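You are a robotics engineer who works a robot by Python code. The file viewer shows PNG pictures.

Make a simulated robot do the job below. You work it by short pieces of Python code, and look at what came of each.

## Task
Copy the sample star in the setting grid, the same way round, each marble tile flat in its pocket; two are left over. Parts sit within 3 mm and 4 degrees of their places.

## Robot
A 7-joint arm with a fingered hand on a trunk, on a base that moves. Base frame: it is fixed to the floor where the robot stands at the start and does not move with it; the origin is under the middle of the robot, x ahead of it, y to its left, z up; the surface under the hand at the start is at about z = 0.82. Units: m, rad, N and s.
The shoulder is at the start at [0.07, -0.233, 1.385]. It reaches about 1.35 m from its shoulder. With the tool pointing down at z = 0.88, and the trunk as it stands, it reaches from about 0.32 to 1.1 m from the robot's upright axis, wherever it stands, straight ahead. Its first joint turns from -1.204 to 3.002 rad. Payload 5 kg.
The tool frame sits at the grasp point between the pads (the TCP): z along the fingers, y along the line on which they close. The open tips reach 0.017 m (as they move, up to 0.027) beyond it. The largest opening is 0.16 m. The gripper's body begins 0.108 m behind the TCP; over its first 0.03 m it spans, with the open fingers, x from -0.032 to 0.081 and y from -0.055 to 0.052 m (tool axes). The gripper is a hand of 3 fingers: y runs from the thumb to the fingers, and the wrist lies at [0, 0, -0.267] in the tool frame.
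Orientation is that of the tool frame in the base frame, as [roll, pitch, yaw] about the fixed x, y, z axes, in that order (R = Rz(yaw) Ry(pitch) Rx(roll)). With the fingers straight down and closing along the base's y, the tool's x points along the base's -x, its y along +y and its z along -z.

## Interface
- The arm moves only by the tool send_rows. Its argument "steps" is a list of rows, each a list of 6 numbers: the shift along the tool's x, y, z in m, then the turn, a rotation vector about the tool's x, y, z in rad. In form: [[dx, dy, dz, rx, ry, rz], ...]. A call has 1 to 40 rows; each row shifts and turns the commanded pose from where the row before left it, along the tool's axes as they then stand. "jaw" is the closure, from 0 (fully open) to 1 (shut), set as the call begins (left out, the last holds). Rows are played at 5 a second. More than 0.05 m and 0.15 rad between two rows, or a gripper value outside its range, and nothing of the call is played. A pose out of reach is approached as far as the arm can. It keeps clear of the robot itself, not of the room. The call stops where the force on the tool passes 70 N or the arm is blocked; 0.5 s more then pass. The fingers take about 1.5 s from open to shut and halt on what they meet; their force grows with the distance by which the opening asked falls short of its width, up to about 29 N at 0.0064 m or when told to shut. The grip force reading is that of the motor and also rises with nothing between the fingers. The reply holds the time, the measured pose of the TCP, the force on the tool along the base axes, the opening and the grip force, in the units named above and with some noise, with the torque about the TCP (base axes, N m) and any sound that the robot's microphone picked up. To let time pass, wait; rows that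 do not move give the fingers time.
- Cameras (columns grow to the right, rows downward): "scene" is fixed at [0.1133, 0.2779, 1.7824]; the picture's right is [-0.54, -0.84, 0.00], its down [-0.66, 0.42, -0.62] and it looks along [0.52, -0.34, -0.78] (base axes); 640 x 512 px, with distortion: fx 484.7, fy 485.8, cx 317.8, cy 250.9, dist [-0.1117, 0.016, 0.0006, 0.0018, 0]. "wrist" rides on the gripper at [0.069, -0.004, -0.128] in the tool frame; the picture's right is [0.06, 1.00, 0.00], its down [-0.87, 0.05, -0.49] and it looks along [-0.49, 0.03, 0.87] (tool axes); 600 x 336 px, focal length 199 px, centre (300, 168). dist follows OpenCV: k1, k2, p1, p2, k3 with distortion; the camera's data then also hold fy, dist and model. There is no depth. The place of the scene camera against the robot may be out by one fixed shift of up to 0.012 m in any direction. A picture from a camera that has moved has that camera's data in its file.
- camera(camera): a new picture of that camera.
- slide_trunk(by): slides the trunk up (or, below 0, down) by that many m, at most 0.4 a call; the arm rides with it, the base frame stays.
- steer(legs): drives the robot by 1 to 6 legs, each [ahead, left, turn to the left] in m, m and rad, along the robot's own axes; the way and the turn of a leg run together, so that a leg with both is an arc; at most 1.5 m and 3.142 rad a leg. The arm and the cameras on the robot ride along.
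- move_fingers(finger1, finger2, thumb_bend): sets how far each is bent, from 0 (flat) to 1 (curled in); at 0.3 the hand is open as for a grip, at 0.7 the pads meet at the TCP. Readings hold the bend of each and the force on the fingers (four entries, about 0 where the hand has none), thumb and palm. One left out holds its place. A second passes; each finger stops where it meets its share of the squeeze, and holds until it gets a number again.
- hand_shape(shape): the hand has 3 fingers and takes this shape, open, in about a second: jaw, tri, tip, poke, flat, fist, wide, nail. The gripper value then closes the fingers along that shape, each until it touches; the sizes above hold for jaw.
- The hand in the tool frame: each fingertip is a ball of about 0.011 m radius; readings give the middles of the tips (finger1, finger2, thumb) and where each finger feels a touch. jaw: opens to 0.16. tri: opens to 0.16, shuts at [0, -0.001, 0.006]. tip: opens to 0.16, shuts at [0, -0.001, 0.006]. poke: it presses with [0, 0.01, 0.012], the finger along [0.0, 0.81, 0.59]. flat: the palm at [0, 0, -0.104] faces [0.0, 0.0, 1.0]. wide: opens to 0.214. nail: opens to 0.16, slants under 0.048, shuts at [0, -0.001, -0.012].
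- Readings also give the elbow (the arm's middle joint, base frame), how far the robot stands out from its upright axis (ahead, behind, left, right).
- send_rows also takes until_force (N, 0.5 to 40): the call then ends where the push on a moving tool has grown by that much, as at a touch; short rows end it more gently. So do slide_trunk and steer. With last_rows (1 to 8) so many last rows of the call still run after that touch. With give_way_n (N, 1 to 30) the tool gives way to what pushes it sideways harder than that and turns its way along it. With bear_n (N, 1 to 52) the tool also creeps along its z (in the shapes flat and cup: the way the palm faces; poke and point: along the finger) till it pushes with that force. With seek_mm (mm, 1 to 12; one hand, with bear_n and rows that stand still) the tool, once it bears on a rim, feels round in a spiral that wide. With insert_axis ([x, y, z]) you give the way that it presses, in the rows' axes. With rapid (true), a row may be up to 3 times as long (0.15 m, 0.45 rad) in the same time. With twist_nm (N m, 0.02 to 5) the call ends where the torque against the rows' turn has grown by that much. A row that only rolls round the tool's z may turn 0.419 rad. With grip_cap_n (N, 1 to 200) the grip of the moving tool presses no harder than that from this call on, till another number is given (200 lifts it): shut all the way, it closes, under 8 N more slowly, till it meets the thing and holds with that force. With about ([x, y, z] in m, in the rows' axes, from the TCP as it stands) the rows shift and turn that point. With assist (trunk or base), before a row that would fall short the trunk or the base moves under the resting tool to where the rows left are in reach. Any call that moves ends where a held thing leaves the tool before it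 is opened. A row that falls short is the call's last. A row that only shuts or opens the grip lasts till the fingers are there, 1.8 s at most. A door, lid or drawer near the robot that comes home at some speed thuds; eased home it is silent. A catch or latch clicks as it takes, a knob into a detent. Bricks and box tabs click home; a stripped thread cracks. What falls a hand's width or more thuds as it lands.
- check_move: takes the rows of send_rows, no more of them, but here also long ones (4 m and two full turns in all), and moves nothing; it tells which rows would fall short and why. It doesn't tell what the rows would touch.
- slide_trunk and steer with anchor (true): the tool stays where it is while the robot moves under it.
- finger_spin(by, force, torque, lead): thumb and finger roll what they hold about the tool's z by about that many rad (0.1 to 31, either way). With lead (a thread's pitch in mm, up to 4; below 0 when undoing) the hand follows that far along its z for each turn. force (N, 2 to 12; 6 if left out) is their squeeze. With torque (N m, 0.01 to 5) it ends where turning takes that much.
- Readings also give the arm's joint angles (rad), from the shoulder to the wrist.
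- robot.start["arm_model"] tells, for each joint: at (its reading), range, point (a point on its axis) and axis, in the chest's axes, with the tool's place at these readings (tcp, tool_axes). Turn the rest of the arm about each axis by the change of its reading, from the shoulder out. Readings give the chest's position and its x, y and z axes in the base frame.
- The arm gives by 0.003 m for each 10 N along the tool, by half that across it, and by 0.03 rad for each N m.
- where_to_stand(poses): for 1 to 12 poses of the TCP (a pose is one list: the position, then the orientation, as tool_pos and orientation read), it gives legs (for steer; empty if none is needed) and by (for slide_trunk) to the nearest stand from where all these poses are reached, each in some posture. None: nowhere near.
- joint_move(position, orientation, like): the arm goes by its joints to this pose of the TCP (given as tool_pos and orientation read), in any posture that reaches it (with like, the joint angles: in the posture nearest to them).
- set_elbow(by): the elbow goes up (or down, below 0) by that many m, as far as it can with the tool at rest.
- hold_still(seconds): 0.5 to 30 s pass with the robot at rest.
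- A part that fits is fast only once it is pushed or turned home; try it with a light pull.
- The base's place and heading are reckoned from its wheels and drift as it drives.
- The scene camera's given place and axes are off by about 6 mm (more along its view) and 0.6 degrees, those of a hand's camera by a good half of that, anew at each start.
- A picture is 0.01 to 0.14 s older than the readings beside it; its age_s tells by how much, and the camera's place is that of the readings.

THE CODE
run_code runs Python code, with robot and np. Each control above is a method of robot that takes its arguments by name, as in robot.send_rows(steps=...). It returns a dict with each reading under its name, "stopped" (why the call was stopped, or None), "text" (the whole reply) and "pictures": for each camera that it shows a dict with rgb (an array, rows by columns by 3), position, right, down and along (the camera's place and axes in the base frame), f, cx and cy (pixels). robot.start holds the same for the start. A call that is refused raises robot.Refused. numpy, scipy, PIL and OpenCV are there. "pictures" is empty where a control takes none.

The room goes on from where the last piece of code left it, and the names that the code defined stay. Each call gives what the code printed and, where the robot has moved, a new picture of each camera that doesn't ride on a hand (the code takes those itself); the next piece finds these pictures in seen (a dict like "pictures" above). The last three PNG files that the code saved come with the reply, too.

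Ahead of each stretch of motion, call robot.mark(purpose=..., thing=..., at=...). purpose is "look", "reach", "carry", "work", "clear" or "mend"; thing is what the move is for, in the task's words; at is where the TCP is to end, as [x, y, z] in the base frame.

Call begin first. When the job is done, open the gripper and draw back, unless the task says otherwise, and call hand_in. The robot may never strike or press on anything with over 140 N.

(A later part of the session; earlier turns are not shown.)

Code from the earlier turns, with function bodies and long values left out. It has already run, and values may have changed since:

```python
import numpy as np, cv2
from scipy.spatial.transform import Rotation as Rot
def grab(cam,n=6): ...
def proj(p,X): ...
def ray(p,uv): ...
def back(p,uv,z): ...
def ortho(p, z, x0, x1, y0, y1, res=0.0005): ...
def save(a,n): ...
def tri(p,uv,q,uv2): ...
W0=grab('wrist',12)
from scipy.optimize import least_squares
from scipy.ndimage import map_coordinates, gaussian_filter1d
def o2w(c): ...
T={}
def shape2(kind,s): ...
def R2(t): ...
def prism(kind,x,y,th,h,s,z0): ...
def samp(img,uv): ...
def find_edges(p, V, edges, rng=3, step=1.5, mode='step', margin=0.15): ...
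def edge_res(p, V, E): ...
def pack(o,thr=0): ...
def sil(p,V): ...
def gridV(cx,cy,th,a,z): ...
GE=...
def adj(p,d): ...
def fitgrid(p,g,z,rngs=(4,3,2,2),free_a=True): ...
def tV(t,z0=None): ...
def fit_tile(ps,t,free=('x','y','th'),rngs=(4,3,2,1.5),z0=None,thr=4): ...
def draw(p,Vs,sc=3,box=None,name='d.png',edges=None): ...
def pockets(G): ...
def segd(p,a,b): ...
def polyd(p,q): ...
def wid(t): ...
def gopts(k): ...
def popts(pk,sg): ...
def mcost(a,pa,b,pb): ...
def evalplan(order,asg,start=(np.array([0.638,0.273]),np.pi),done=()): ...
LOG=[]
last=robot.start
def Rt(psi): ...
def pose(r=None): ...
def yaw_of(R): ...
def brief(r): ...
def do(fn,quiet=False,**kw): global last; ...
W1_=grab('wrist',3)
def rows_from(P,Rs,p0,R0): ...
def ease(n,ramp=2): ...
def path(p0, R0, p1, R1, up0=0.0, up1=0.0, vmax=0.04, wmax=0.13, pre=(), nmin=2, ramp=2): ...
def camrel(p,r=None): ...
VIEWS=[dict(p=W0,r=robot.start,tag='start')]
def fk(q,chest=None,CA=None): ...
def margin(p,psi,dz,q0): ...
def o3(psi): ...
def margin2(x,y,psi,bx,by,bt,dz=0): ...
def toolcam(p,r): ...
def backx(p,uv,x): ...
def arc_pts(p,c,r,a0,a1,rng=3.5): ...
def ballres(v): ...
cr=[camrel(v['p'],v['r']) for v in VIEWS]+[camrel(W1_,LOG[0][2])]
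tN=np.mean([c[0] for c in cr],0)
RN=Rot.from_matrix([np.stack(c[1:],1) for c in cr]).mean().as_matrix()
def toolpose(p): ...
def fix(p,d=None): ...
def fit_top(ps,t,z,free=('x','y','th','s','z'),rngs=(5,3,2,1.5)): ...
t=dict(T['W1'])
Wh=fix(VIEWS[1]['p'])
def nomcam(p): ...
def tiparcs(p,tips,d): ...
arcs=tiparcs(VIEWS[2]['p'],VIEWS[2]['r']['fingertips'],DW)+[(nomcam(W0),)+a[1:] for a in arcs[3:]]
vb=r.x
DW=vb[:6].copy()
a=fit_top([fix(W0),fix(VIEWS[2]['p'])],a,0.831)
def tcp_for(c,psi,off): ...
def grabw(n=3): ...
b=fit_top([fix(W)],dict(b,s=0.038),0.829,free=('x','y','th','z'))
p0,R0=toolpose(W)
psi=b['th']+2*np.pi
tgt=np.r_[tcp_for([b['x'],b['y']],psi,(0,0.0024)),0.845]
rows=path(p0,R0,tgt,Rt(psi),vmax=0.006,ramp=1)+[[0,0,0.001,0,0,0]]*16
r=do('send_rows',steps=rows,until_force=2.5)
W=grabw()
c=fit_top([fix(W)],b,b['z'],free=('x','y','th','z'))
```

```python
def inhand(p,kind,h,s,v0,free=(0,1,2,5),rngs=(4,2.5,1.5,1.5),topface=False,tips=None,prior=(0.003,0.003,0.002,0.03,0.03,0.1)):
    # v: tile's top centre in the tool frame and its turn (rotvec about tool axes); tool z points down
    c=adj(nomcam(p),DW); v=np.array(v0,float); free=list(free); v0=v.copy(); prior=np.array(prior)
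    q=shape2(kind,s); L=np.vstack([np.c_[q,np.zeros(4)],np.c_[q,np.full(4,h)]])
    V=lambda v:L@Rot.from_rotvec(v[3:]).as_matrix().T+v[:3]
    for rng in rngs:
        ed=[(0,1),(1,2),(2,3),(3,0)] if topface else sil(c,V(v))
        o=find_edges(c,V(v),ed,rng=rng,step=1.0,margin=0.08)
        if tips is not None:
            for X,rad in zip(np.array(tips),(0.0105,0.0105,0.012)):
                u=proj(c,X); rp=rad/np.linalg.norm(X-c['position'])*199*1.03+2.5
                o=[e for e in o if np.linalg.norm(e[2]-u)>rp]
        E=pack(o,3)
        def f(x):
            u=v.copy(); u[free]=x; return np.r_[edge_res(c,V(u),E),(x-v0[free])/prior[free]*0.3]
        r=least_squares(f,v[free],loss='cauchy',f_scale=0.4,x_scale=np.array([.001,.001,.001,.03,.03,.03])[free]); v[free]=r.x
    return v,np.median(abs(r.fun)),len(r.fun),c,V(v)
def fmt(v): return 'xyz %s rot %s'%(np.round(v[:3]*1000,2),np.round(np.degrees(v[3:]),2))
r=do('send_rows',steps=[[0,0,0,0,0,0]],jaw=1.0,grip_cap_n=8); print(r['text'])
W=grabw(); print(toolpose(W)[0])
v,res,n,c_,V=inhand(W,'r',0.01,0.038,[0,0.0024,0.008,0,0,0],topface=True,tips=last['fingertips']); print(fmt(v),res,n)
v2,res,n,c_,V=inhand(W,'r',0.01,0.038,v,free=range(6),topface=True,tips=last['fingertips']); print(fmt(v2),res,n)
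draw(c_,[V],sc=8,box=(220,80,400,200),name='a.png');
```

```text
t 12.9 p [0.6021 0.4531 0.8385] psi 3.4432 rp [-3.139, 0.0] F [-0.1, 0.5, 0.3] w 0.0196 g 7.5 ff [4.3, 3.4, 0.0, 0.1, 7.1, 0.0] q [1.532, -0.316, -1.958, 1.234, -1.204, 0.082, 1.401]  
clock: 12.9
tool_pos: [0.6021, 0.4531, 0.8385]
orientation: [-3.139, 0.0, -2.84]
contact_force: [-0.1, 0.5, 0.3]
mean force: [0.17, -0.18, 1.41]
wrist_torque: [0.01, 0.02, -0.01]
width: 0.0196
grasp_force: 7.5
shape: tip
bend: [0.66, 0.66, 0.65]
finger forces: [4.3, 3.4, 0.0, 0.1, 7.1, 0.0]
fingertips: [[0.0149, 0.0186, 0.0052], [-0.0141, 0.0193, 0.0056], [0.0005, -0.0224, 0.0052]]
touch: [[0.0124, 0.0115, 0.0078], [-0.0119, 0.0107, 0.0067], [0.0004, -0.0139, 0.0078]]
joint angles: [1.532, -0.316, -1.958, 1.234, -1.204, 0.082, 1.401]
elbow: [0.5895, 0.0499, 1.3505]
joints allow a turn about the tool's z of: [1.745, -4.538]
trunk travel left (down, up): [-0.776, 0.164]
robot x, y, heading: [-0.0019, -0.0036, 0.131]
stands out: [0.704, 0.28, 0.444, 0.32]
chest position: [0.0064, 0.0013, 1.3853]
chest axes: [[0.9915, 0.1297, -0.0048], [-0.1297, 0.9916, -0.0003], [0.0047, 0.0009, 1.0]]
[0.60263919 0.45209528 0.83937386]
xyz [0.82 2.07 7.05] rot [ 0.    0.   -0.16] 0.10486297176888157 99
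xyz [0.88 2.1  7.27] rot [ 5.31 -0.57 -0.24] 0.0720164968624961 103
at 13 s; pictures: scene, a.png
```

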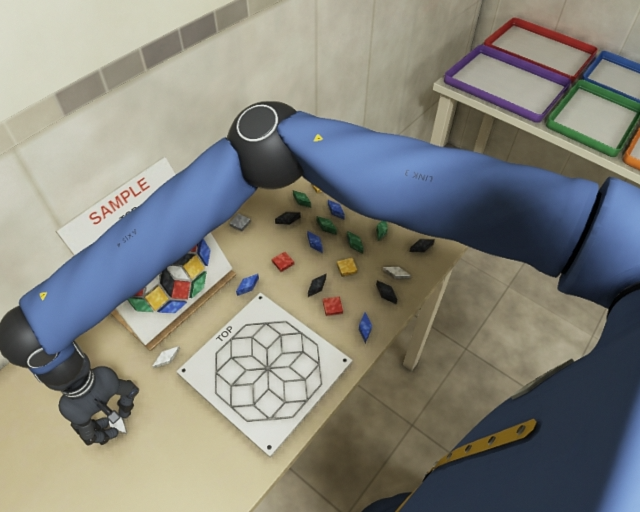

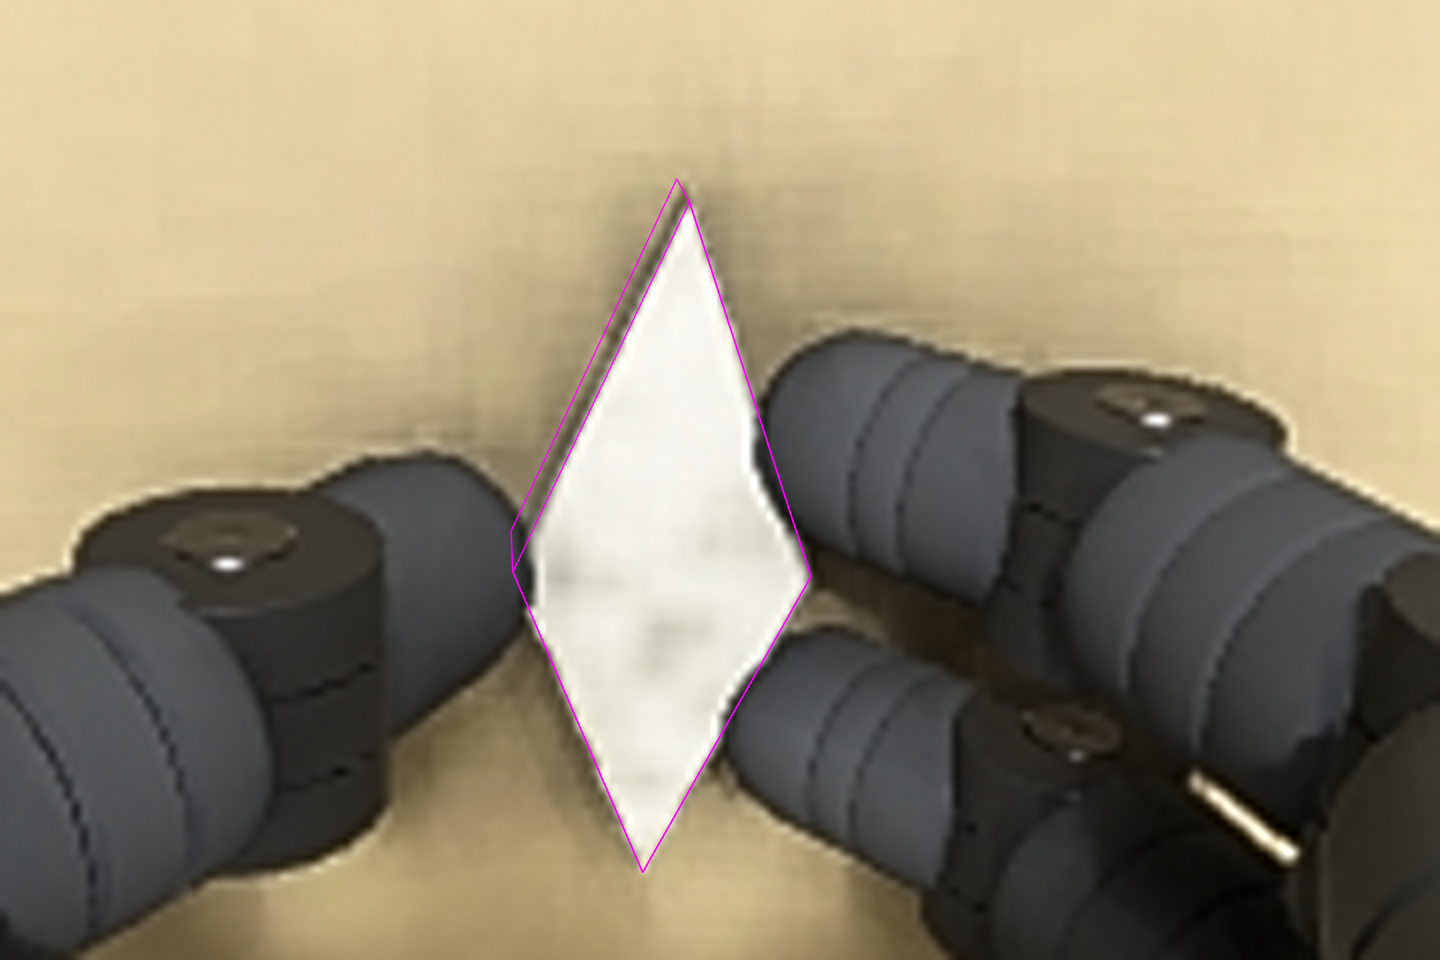

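```python
G=np.array([0.5405,0.1350,0.313,0.045]); ZG=0.833; PK=pockets(G)
VH=v.copy(); pk='i0'; psi=PK[pk]['th']+np.pi
tgt=np.r_[tcp_for(PK[pk]['c'],psi,VH[:2]),0.868]
robot.mark(purpose='carry',thing='white marble tile',at=[tgt[0],tgt[1],0.85])
p0,R0=toolpose(W)
rows=path(p0,R0,p0+[0,0,0.02],R0,vmax=0.008,ramp=1)
r=do('send_rows',steps=rows); print(r['fingertips'],r.get('touch'))
W=grabw()
v2,res,n,c_,V=inhand(W,'r',0.01,0.038,v,free=range(6),topface=True,tips=last['fingertips']); print(fmt(v2),res,n)
if r['grasp_force']>5 and r['width']>0.015 and abs(v2[2]-v[2])<0.003:
    p0,R0=toolpose(W)
    rows=path(p0,R0,tgt,Rt(psi),0.04,0.03,vmax=0.035)
    r=do('send_rows',steps=rows); print(r['fingertips'],r.get('touch'))
    W=grabw(); VIEWS.append(dict(p=W,r=last,tag='i0 hover')); print(W['tries'],toolpose(W)[0]-tgt,Rot.from_matrix(toolpose(W)[1]@Rt(psi).T).as_rotvec())
    v2,res,n,c_,V=inhand(W,'r',0.01,0.038,v,free=range(6),topface=True,tips=last['fingertips']); print(fmt(v2),res,n)
P,R=toolpose(W)
draw(fix(W),[V@R.T+P,gridV(*G,ZG)],sc=3,name='a.png');
save(cv2.resize(W['rgb'][0:220,170:430],None,fx=6,fy=6,interpolation=cv2.INTER_CUBIC),'b.png')
```

```text
t 14.0 p [0.6017 0.4509 0.8579] psi 3.4432 rp [-3.139, 0.002] F [-0.3, -0.5, -0.5] w 0.0196 g 7.7 ff [3.8, 3.2, 0.0, 0.1, 7.1, 0.1] q [1.555, -0.307, -1.936, 1.257, -1.223, 0.087, 1.412]  
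[[0.0149, 0.0186, 0.0052], [-0.0141, 0.0193, 0.0056], [0.0005, -0.0224, 0.0052]] [[0.0118, 0.011, 0.0061], [-0.0126, 0.0113, 0.0056], [0.0, -0.0132, 0.0066]]
xyz [0.65 2.09 7.19] rot [ 4.36  0.21 -0.36] 0.08443810184050049 102
t 16.6 p [0.5726 0.1613 0.8664] psi 3.8422 rp [3.137, -0.001] F [1.2, 1.0, -0.9] w 0.0196 g 8.0 ff [3.8, 3.4, 0.0, 0.0, 7.0, 0.1] q [1.646, 0.175, -2.016, 1.936, -1.138, -0.08, 1.155]  
[[0.0149, 0.0186, 0.0052], [-0.0141, 0.0193, 0.0056], [0.0005, -0.0224, 0.0052]] [[0.0127, 0.0108, 0.0069], [-0.0119, 0.0105, 0.0067], [-0.0009, -0.0129, 0.0059]]
1 [-0.0016532  -0.00014006 -0.00174912] [ 0.00281182  0.00641108 -0.00276719]
xyz [0.85 2.2  7.16] rot [13.45 -3.92  0.46] 0.09392049144847081 106
at 17 s; pictures: scene, a.png, b.png
```

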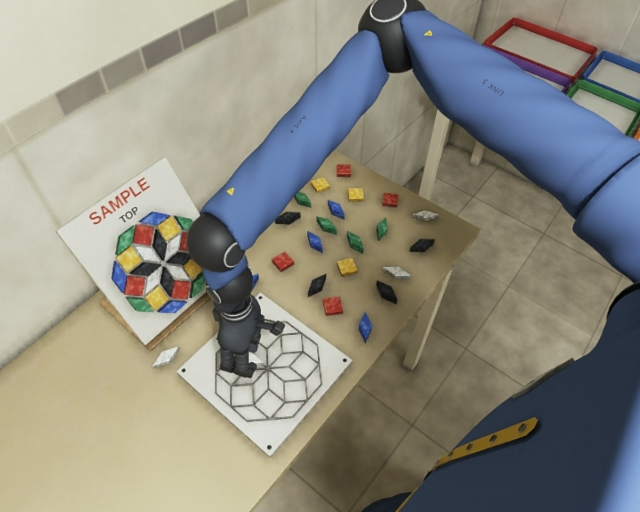

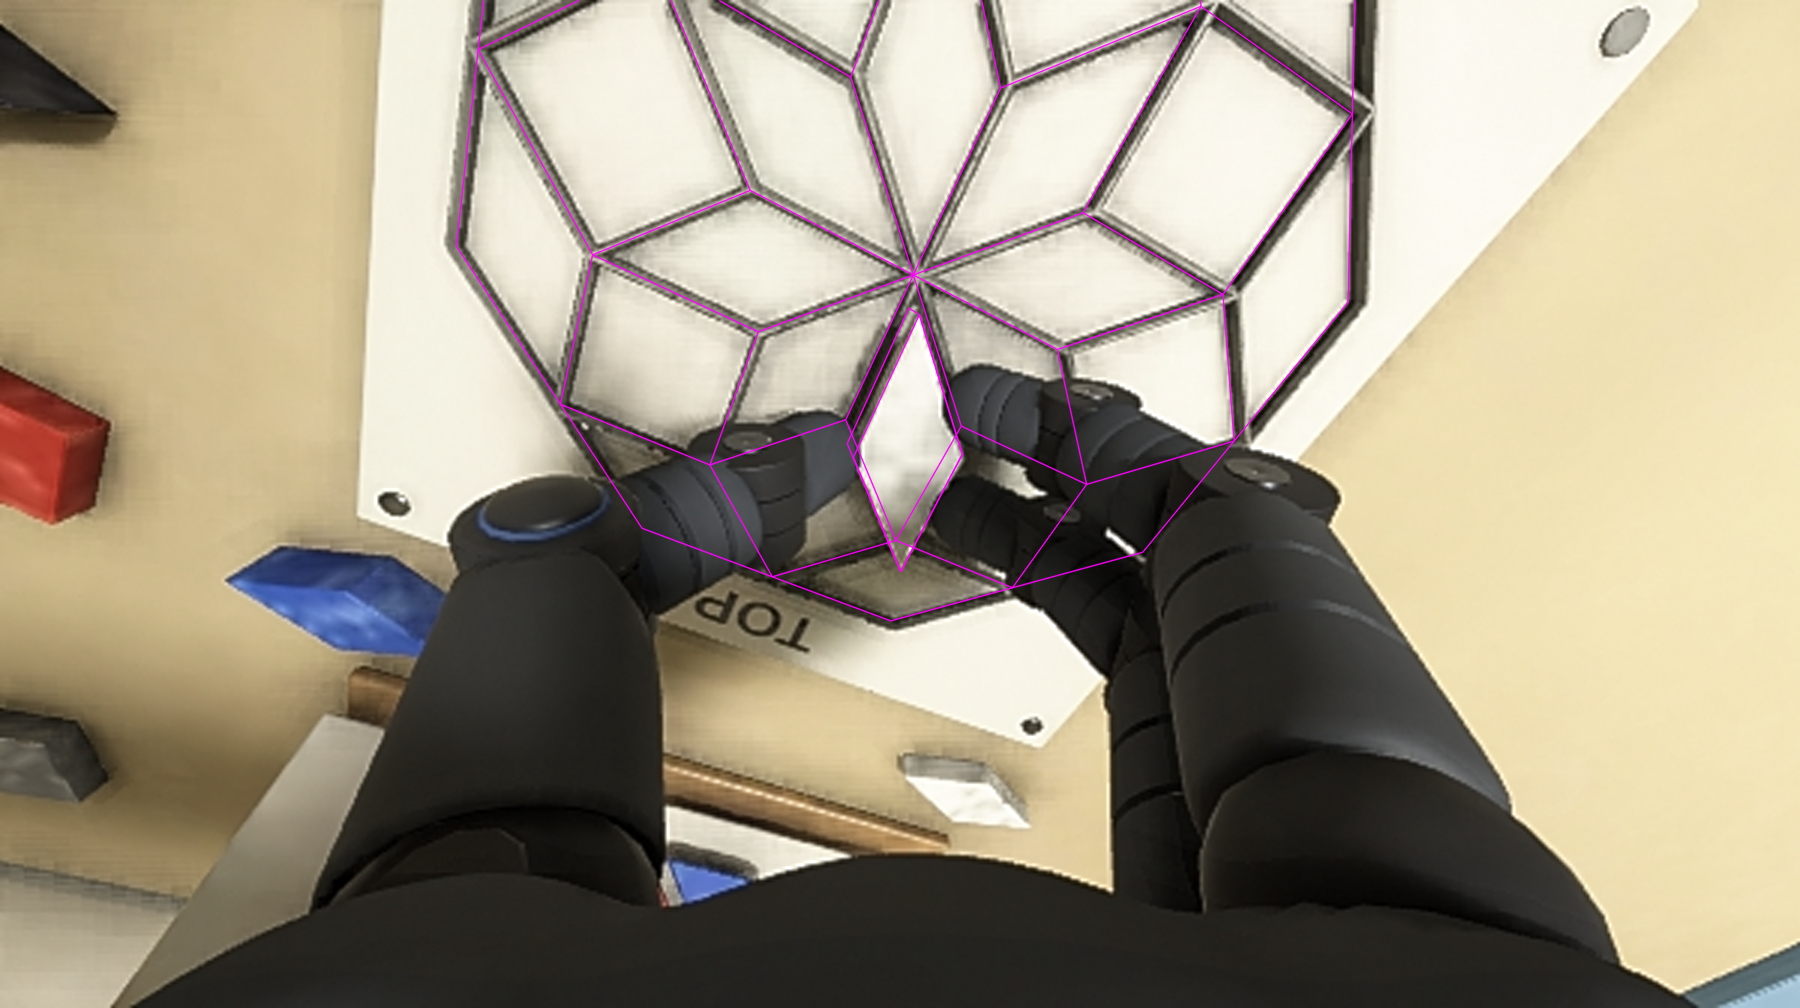

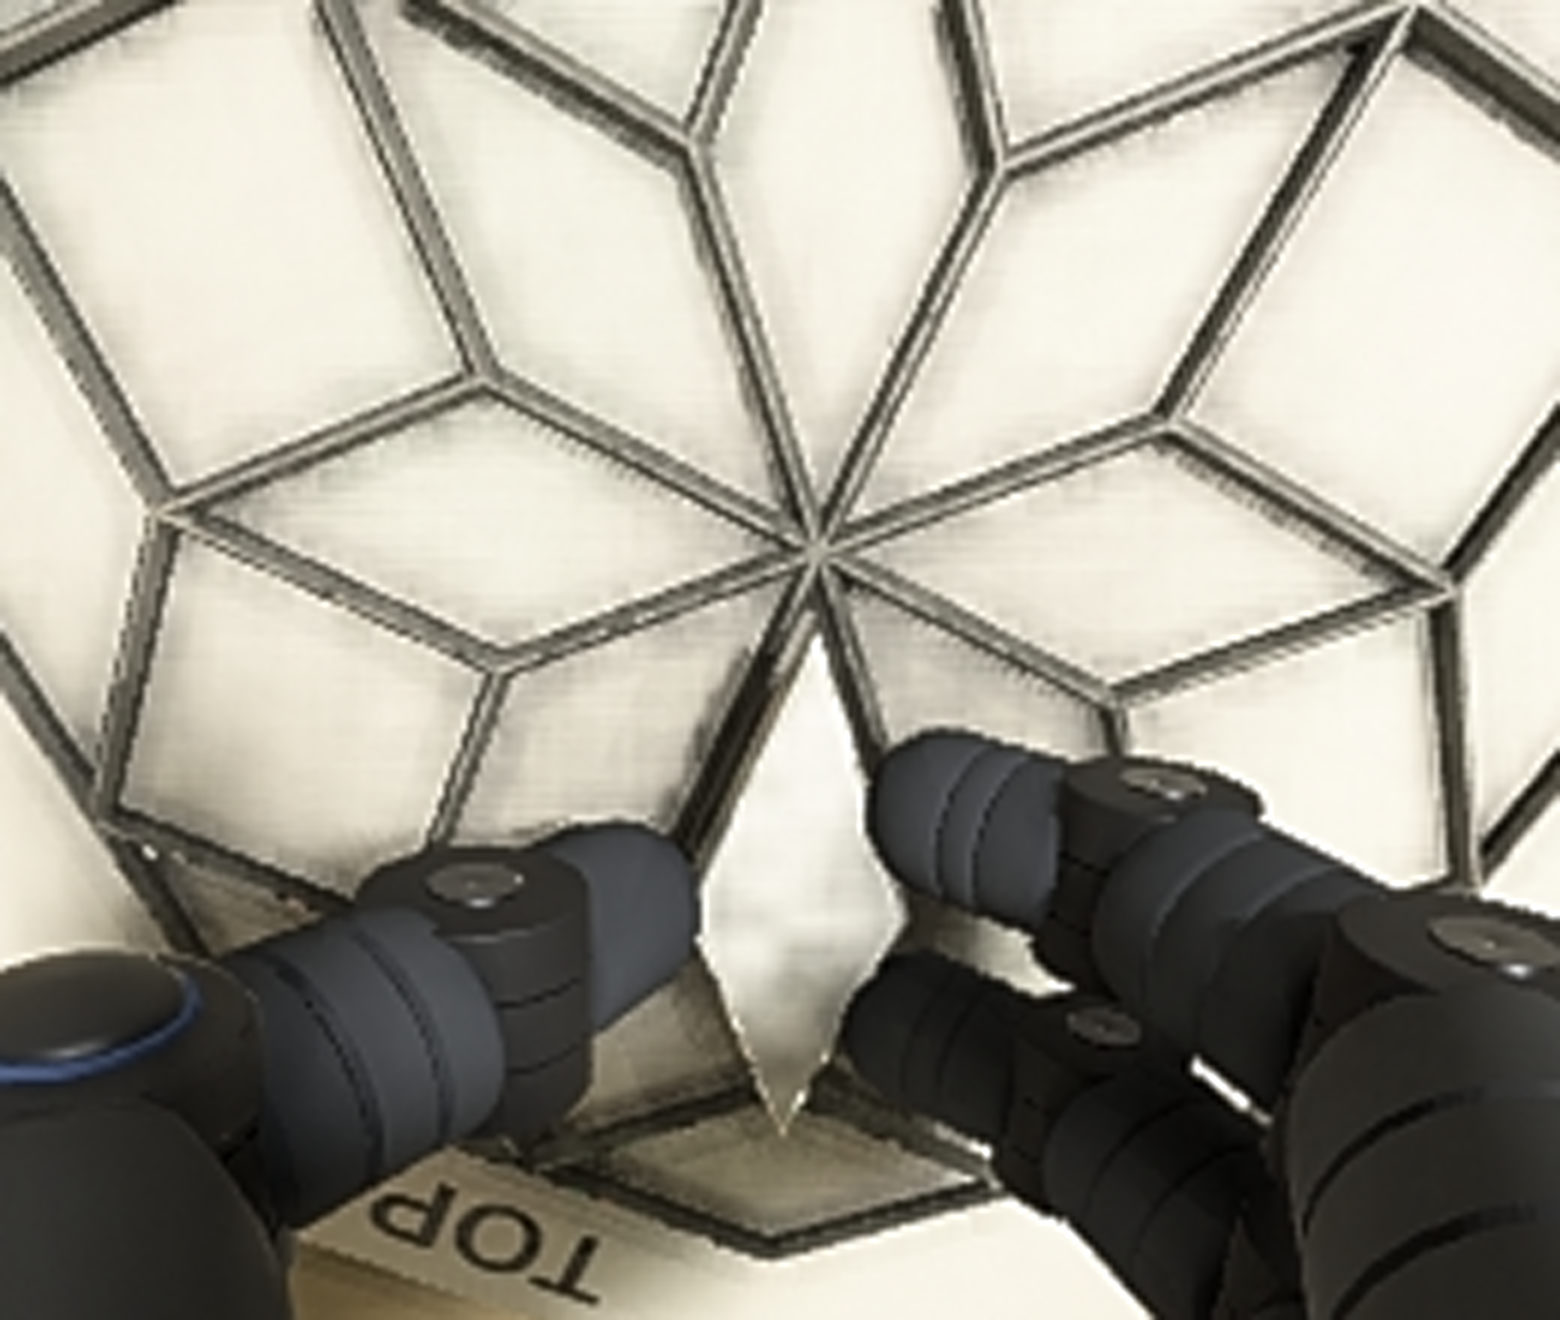

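```python
def handmask(p):
    g=p['rgb'].mean(-1); m=(g<105).astype(np.uint8); m=cv2.morphologyEx(m,cv2.MORPH_OPEN,np.ones((7,7),np.uint8))
    n,l=cv2.connectedComponents(m); m=(l==l[330,300]).astype(np.uint8)
    return m
HM=handmask(VIEWS[3]['p'])|handmask(VIEWS[2]['p'])
HM[:,:95]=0
for sh in (6,12,16):
    L=HM.copy(); L[:,300:]=0; Rr=HM.copy(); Rr[:,:300]=0
    if sh==6: HL,HR=L,Rr
    HM=HM|np.roll(HL,sh,1)|np.roll(HR,-sh,1)
HM=cv2.dilate(cv2.morphologyEx(HM,cv2.MORPH_CLOSE,np.ones((9,9),np.uint8)),np.ones((9,9),np.uint8))
HM[165:,240:380]=1
def ribV(g,zf,w,h):
    V=gridV(*g,zf); A=V[[e[0] for e in GE]]; B=V[[e[1] for e in GE]]; d=(B-A)/g[3]; n=np.c_[-d[:,1],d[:,0],np.zeros(len(d))]*w/2; u=np.array([0,0,h])
    return np.stack([A+n,B+n,A+n+u,B+n+u,A-n+u,B-n+u,A-n,B-n],1).reshape(-1,3)
def hullmask(p,Vs,dil=7):
    m=np.zeros(p['rgb'].shape[:2],np.uint8)
    for V in Vs:
        if ((V-p['position'])@p['along']).min()<0.02: continue
        uv=proj(p,V).clip(-3000,3000); cv2.fillConvexPoly(m,cv2.convexHull(uv.round().astype(np.int32)),1)
    return cv2.dilate(m,np.ones((dil,dil),np.uint8))
def rib_edges(p,g,zf,w,h,mask,rng=2.0):
    # outer edges of every rib: dark inside, bright outside
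    V=ribV(g,zf,w,h); out=[]; gray=p['rgb'].mean(-1); H,Wd=gray.shape; ts=np.arange(-rng-1,rng+1.01,0.25)
    for k in range(len(GE)):
        B=V[8*k:8*k+8]
        if ((B-p['position'])@p['along']).min()<0.03: continue
        uv=proj(p,B); d=uv[1]-uv[0]; L=np.linalg.norm(d); d/=L; n=np.array([-d[1],d[0]])
        s=((uv[0::2]+uv[1::2])/2-uv[0])@n
        for j,sg in ((s.argmax(),1),(s.argmin(),-1)):
            f=np.linspace(0.22,0.78,9); P=proj(p,B[2*j]+f[:,None]*(B[2*j+1]-B[2*j]))
            ok=(P[:,0]>5)&(P[:,0]<Wd-6)&(P[:,1]>5)&(P[:,1]<H-6); P=P[ok]
            P=P[mask[P[:,1].astype(int),P[:,0].astype(int)]==0]
            if not len(P): continue
            pr=0
            for o in (-1,0,1):
                U=P[:,None,:]+o*d+ts[None,:,None]*n*sg; pr=pr+map_coordinates(gray,[U[...,1],U[...,0]],order=1,mode='nearest')/3
            gr=gaussian_filter1d(pr,2.0,axis=1,order=1,mode='nearest')*4; kk=gr[:,4:-4].argmax(1)+4; r=np.arange(len(P))
            a,b,c=gr[r,kk-1],gr[r,kk],gr[r,kk+1]; off=(0.5*(a-c)/np.minimum(a-2*b+c,-1e-9)).clip(-1,1)
            for q,t,bb,k_ in zip(P,ts[kk]+off*0.25,b,kk):
                if 4<k_<len(ts)-5 and bb>10: out.append((8*k+2*j,8*k+2*j+1,q+t*n*sg,bb))
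    return pack(out)
def moved(p,d,about):
    q=dict(p); R=Rot.from_rotvec(d[3:6]).as_matrix(); q['position']=about+R@(p['position']-about)+d[:3]
    for k in('right','down','along'): q[k]=R@p[k]
    return q
def locate(p,mask,about,wh=None,rngs=(4,3,2,1.5),pri=(0.003,0.008)):
    # camera pose against the grid model
    x=np.r_[np.zeros(6),RW,RH]; nf=8 if wh else 6
    for rng in rngs:
        E=rib_edges(moved(p,x,about),G,ZF,x[6],x[7],mask,rng)
        if len(E[0])<10: return p,x*0,9,0
        def f(y):
            y=np.r_[y,x[nf:]]; return np.r_[edge_res(moved(p,y,about),ribV(G,ZF,y[6],y[7]),E),y[:3]/pri[0],y[3:6]/pri[1]]
        r=least_squares(f,x[:nf],loss='soft_l1',f_scale=0.4,x_scale=[.001]*3+[.005]*3+[.001]*(nf-6)); x[:nf]=r.x
    return moved(p,x,about),x,np.median(abs(r.fun)),len(r.fun)
RW,RH,ZF=0.002,0.003,0.832
Wf=fix(W); Vw=V@R.T+P
mask=HM|hullmask(Wf,[Vw])
q,x,res,n=locate(Wf,mask,P,wh=True,rngs=(7,5,3,2,1.5)); print(x.round(4),res,n)
q0,x0,res,n=locate(fix(W0),handmask(W0)*0,toolpose(W0)[0],wh=True); print(x0.round(4),res,n)
q1,x1,res,n=locate(fix(VIEWS[2]['p']),HM,toolpose(VIEWS[2]['p'])[0],wh=True); print(x1.round(4),res,n)
im=cv2.resize(np.clip(q['rgb']*(1-0.4*mask[...,None]),0,255).astype(np.uint8)[:230,130:470],None,fx=5,fy=5,interpolation=cv2.INTER_CUBIC)
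VV=ribV(G,ZF,x[6],x[7]); uv=(proj(q,VV)-[130,0]+.5)*5-.5
for k in range(len(GE)):
    for j in (2,4): cv2.line(im,tuple((uv[8*k+j]*16).astype(int)),tuple((uv[8*k+j+1]*16).astype(int)),(255,0,255),1,cv2.LINE_AA,4)
save(im,'a.png')
```

```text
[ 0.0014 -0.0009 -0.002   0.0012  0.0054 -0.0001  0.0033  0.0023] 0.11245548106639086 426
[ 0.0002 -0.001  -0.0006  0.0038  0.0006  0.0007  0.0033  0.0013] 0.08708225415063445 688
[ 0.0006 -0.0022 -0.0023  0.0026  0.0027  0.0015  0.0038  0.0029] 0.13417765547387636 200
at 17 s; pictures: a.png
```

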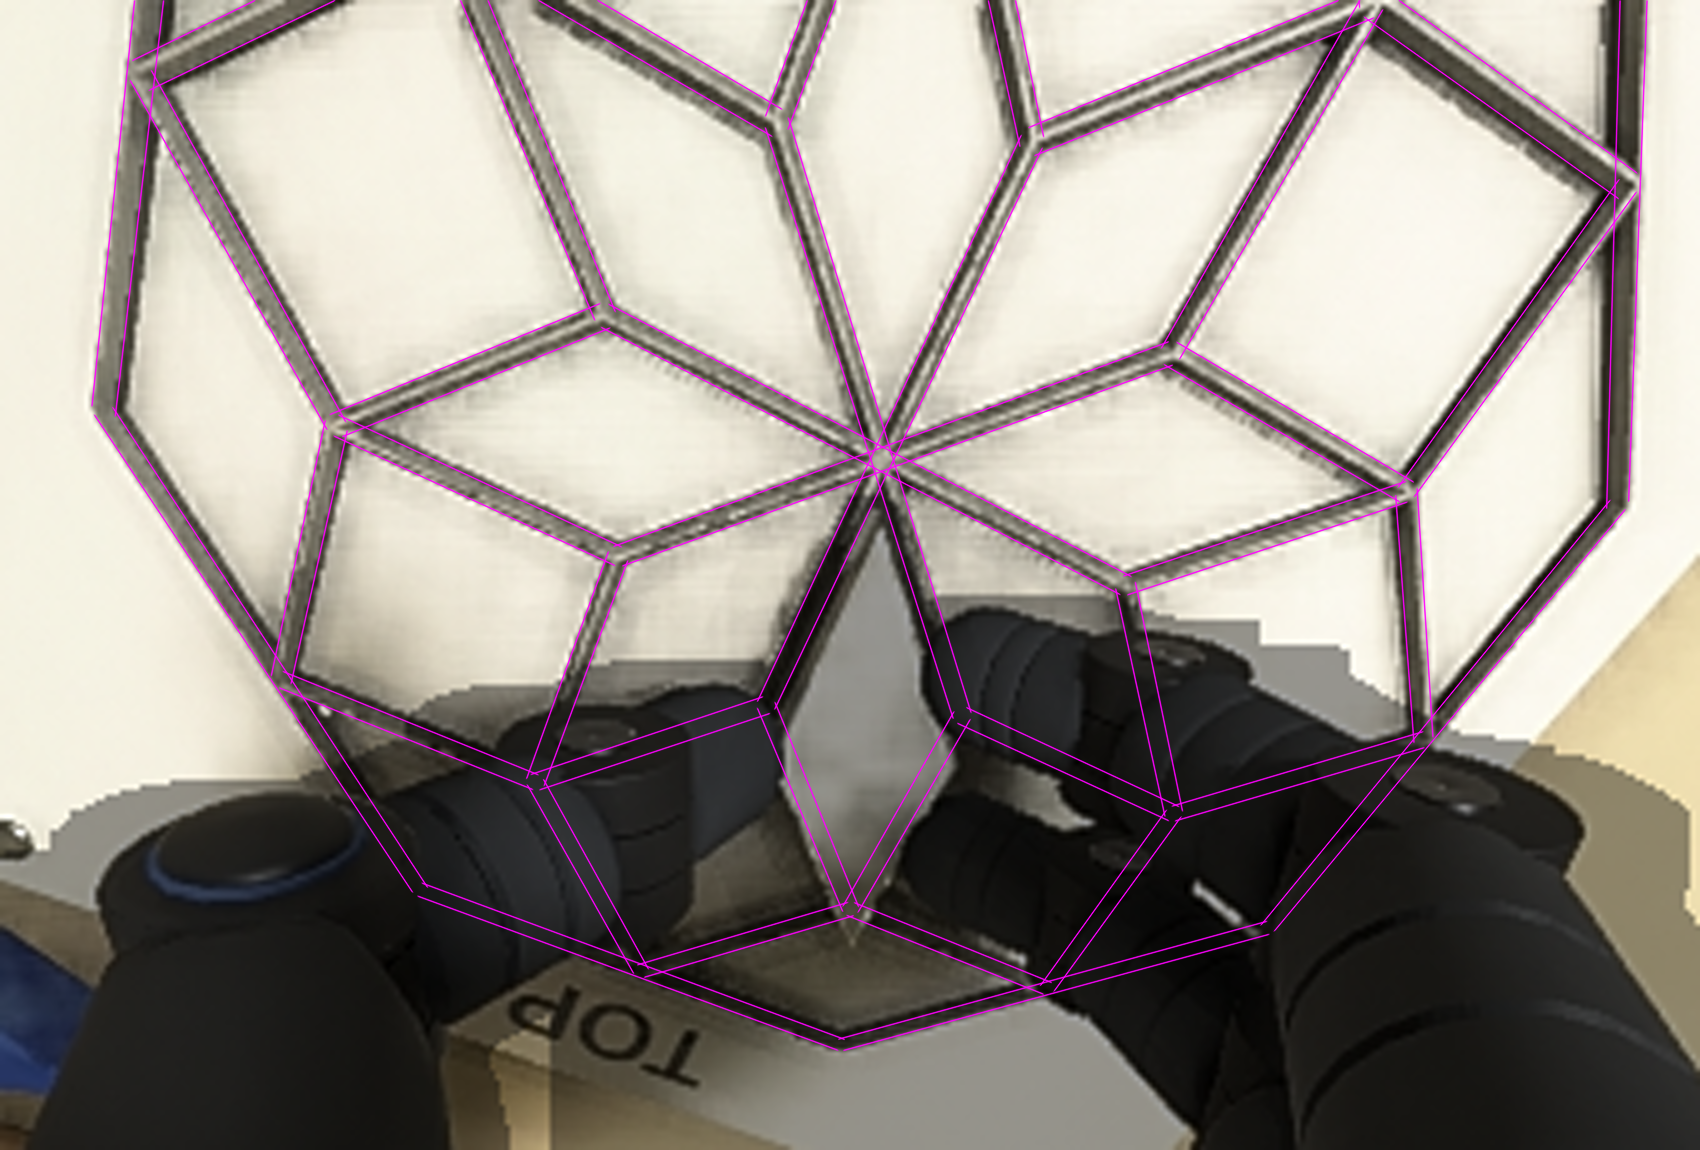

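```python
RW,RH=0.0033,0.0024
placed={}
def placedV(): return [prism(PK[k]['kind'],*PK[k]['c'],PK[k]['th'],T[t]['h'],T[t]['s'],ZF) for k,t in placed.items()]
def tileV(kind,h,s,v):
    q=shape2(kind,s); L=np.vstack([np.c_[q,np.zeros(4)],np.c_[q,np.full(4,h)]]); return L@Rot.from_rotvec(v[3:]).as_matrix().T+v[:3]
def wrap(a,per): return (a+per/2)%per-per/2
GOFF=np.array([0.0014,-0.0009,-0.002,0,0,0])
def align(W,k,pk,v,rngs=(4,3,2,1.5)):
    # where the held tile is against its pocket, in grid coordinates
    t=T[k]; P,R=toolpose(W); Vw=tileV(t['kind'],t['h'],t['s'],v)@R.T+P; c=Vw[4:].mean(0)
    Wf=moved(fix(W),GOFF,c); c1=c+GOFF[:3]; Vw=Vw+GOFF[:3]
    mask=HM|hullmask(Wf,[Vw]+placedV())
    q,x,res,n=locate(Wf,mask,c1,rngs=rngs)
    c1=c1+x[:3]; d=Vw[0]-Vw[2] if t['kind']=='r' else Vw[0]-Vw[1]
    eth=wrap(np.arctan2(d[1],d[0])+x[5]-PK[pk]['th'],np.pi if t['kind']=='r' else np.pi/2)
    e=np.r_[c1[:2]-PK[pk]['c'],c1[2]-ZF]
    print('  tile-pocket mm',(e*1000).round(2),'deg %.2f'%np.degrees(eth),'| cam shift',((x[:3]+GOFF[:3])*1000).round(1),x[3:6].round(4),'res %.2f n %d'%(res,n))
    return dict(e=e,eth=eth,q=q,x=x,P=P,R=R,n=n,res=res,c=c)
for k in T:
    if T[k]['h']<0.015: T[k]['h']=0.010
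    T[k]['s']=0.038 if T[k]['kind']=='r' else 0.040
VH,res,n,c_,V=inhand(W,'r',0.01,0.038,VH,topface=True,tips=last['fingertips']); print(fmt(VH),res,n)
A=align(W,'W1','i0',VH)
def target(A,v,hz):
    R1=Rt(yaw_of(A['R'])-A['eth']); t=v[:3]+np.array([0,0,T[k]['h']])
    return A['c']-A['e']+[0,0,hz]-R1@t,R1
k='W1'; p1,R1=target(A,VH,0.0065)
r=do('send_rows',steps=path(A['P'],A['R'],p1,R1,vmax=0.005,ramp=1))
W=grabw(); VIEWS.append(dict(p=W,r=last,tag='i0 low')); print(W['tries'],toolpose(W)[0]-p1,Rot.from_matrix(toolpose(W)[1]@R1.T).as_rotvec())
VH,res,n,c_,V=inhand(W,'r',0.01,0.038,VH,topface=True,tips=last['fingertips']); print(fmt(VH),res,n)
A=align(W,'W1','i0',VH)
draw(c_,[V],sc=8,box=(220,60,400,200),name='a.png');
```

```text
xyz [0.98 2.12 5.48] rot [0.   0.   0.07] 0.14832419717892056 99
  tile-pocket mm [-0.61 -1.02 16.83] deg -0.23 | cam shift [ 1.3 -0.9 -2. ] [ 0.0012  0.0055 -0.0001] res 0.11 n 434
t 17.6 p [0.574  0.1612 0.857 ] psi 3.8512 rp [3.141, 0.01] F [0.6, -1.6, 4.7] w 0.0199 g 7.8 ff [4.2, 3.5, 0.1, 0.0, 12.0, 0.1] q [1.635, 0.171, -2.025, 1.93, -1.133, -0.103, 1.145]  
1 [ 0.00123058 -0.0012712   0.00129962] [ 0.00436318 -0.00567798  0.00202154]
xyz [0.78 2.13 6.04] rot [0.   0.   0.15] 0.11454966134547821 97
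  tile-pocket mm [ 0.82 -0.45  7.23] deg 0.12 | cam shift [ 0.7 -0.2 -2. ] [0.0007 0.0057 0.0013] res 0.11 n 410
at 18 s; pictures: scene, a.png
```

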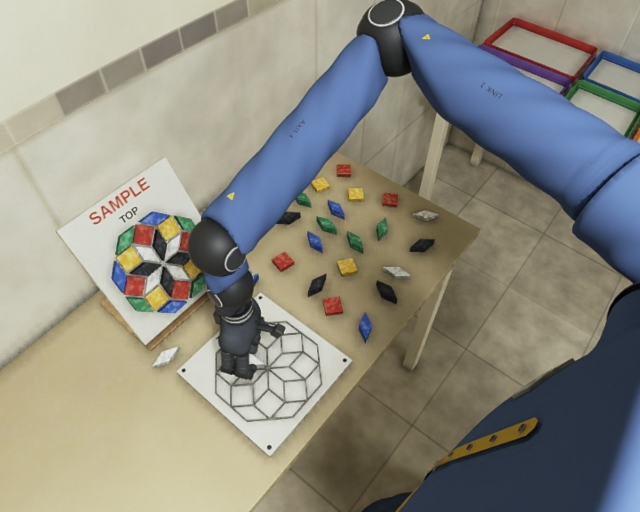

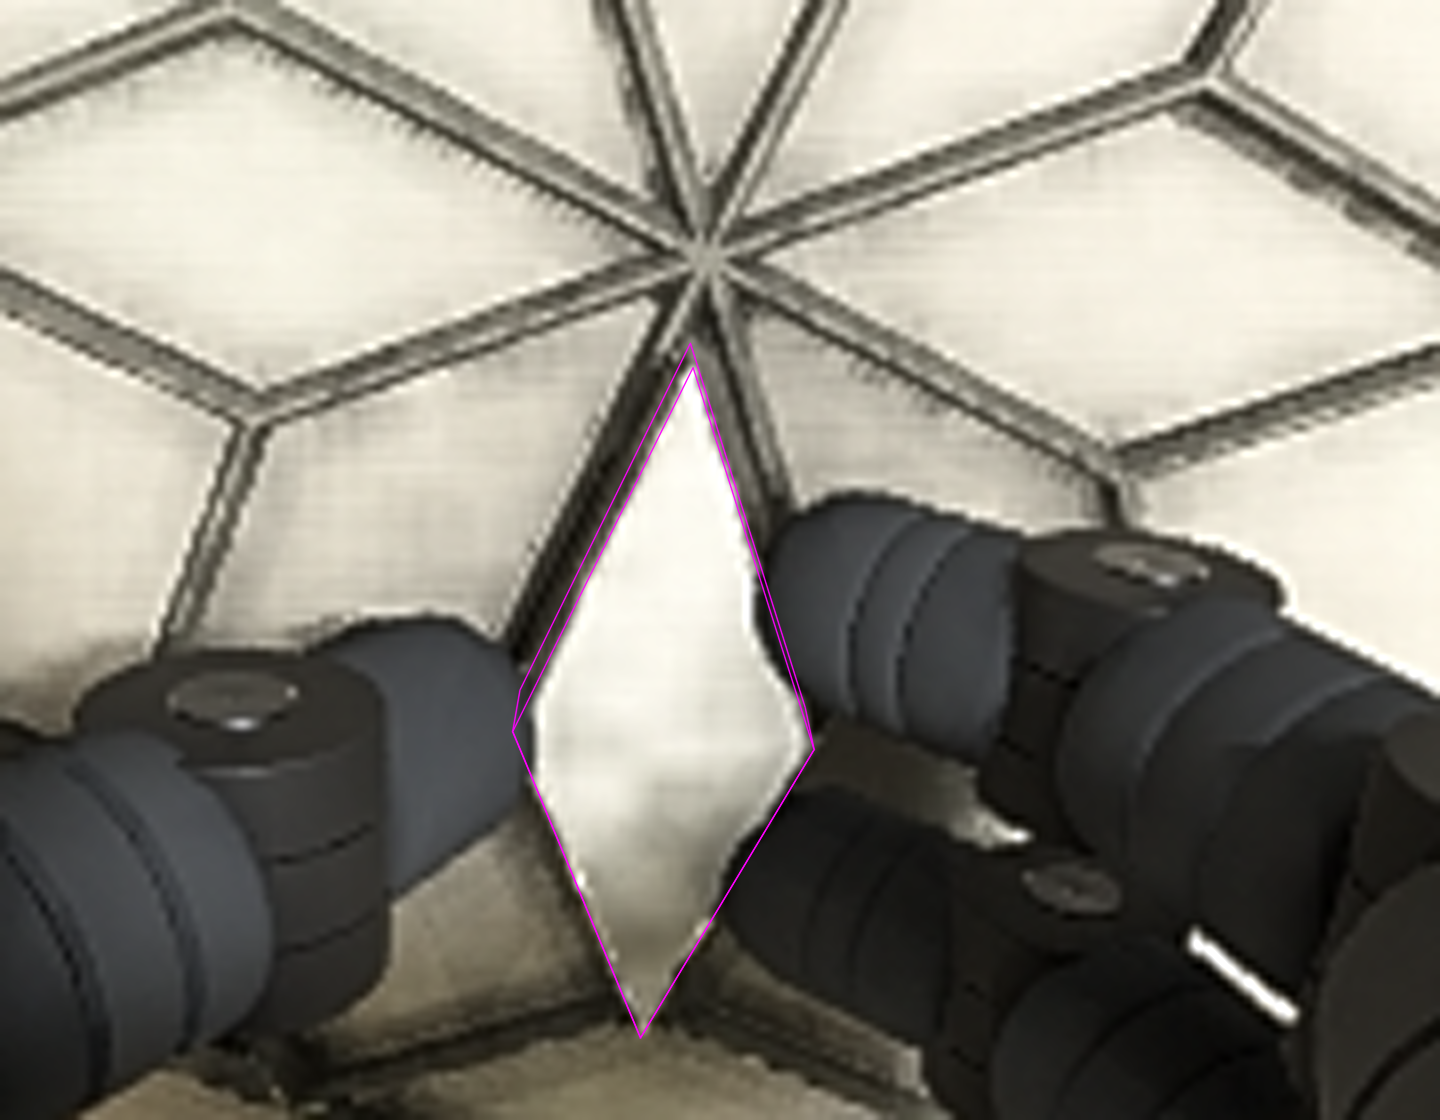

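```python
print(last['text'])
r=do('send_rows',steps=[[0,0,-0.0012,0,0,0],[0,0,0,0,0,0],[0,0,0,0,0,0]]); print(r.get('mean force'),r['fingertips'],r.get('touch'))
W=grabw(); VIEWS.append(dict(p=W,r=last,tag='i0 low2')); print(W['tries'],toolpose(W)[0]-p1,Rot.from_matrix(toolpose(W)[1]@R1.T).as_rotvec())
VH[2]=0.007
VH,res,n,c_,V=inhand(W,'r',0.01,0.038,VH,free=(0,1,5),topface=True,tips=last['fingertips']); print(fmt(VH),res,n)
A=align(W,'W1','i0',VH)
draw(c_,[V],sc=8,box=(220,60,400,200),name='a.png');
save(cv2.resize(W['rgb'][0:110,390:500],None,fx=10,fy=10,interpolation=cv2.INTER_CUBIC),'b.png')
```

```text
clock: 17.6
tool_pos: [0.574, 0.1612, 0.857]
orientation: [3.141, 0.01, -2.432]
contact_force: [0.6, -1.6, 4.7]
wrist_torque: [-0.1, -0.13, 0.01]
width: 0.0199
grasp_force: 7.8
shape: tip
bend: [0.66, 0.66, 0.64]
finger forces: [4.2, 3.5, 0.1, 0.0, 12.0, 0.1]
fingertips: [[0.0149, 0.0186, 0.0052], [-0.0141, 0.0193, 0.0056], [-0.0001, -0.0218, 0.0033]]
touch: [[0.0111, 0.0119, 0.0076], [-0.0131, 0.0112, 0.0069], [-0.0014, -0.0181, 0.0121]]
joint angles: [1.635, 0.171, -2.025, 1.93, -1.133, -0.103, 1.145]
elbow: [0.6625, -0.2104, 1.4032]
joints allow a turn about the tool's z of: [1.92, -4.363]
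trunk travel left (down, up): [-0.776, 0.164]
robot x, y, heading: [-0.0019, -0.0036, 0.131]
stands out: [0.707, 0.28, 0.28, 0.385]
chest position: [0.0055, -0.0012, 1.3835]
chest axes: [[0.9915, 0.1297, -0.0047], [-0.1297, 0.9916, 0.0019], [0.0049, -0.0012, 1.0]]
t 18.3 p [0.5741 0.1611 0.8571] psi 3.8512 rp [3.141, 0.01] F [-0.2, 0.3, 0.9] w 0.0199 g 8.1 ff [4.1, 3.6, 0.0, 0.1, 8.2, 0.0] q [1.635, 0.171, -2.023, 1.93, -1.133, -0.103, 1.145]  
[-0.92, -0.01, 1.25] [[0.0149, 0.0186, 0.0052], [-0.0141, 0.0193, 0.0056], [-0.0001, -0.0218, 0.0033]] [[0.0113, 0.0124, 0.0081], [-0.0131, 0.0111, 0.0071], [-0.0003, -0.014, 0.0078]]
1 [ 0.00135557 -0.00132911  0.00138582] [ 0.00457123 -0.00520655  0.00233288]
xyz [0.39 2.12 7.  ] rot [0.   0.   0.29] 0.17627093347040326 96
  tile-pocket mm [ 1.23 -0.25  6.32] deg -0.00 | cam shift [ 0.6 -0.2 -2. ] [0.0006 0.0055 0.0013] res 0.11 n 412
at 18 s; pictures: scene, a.png, b.png
```

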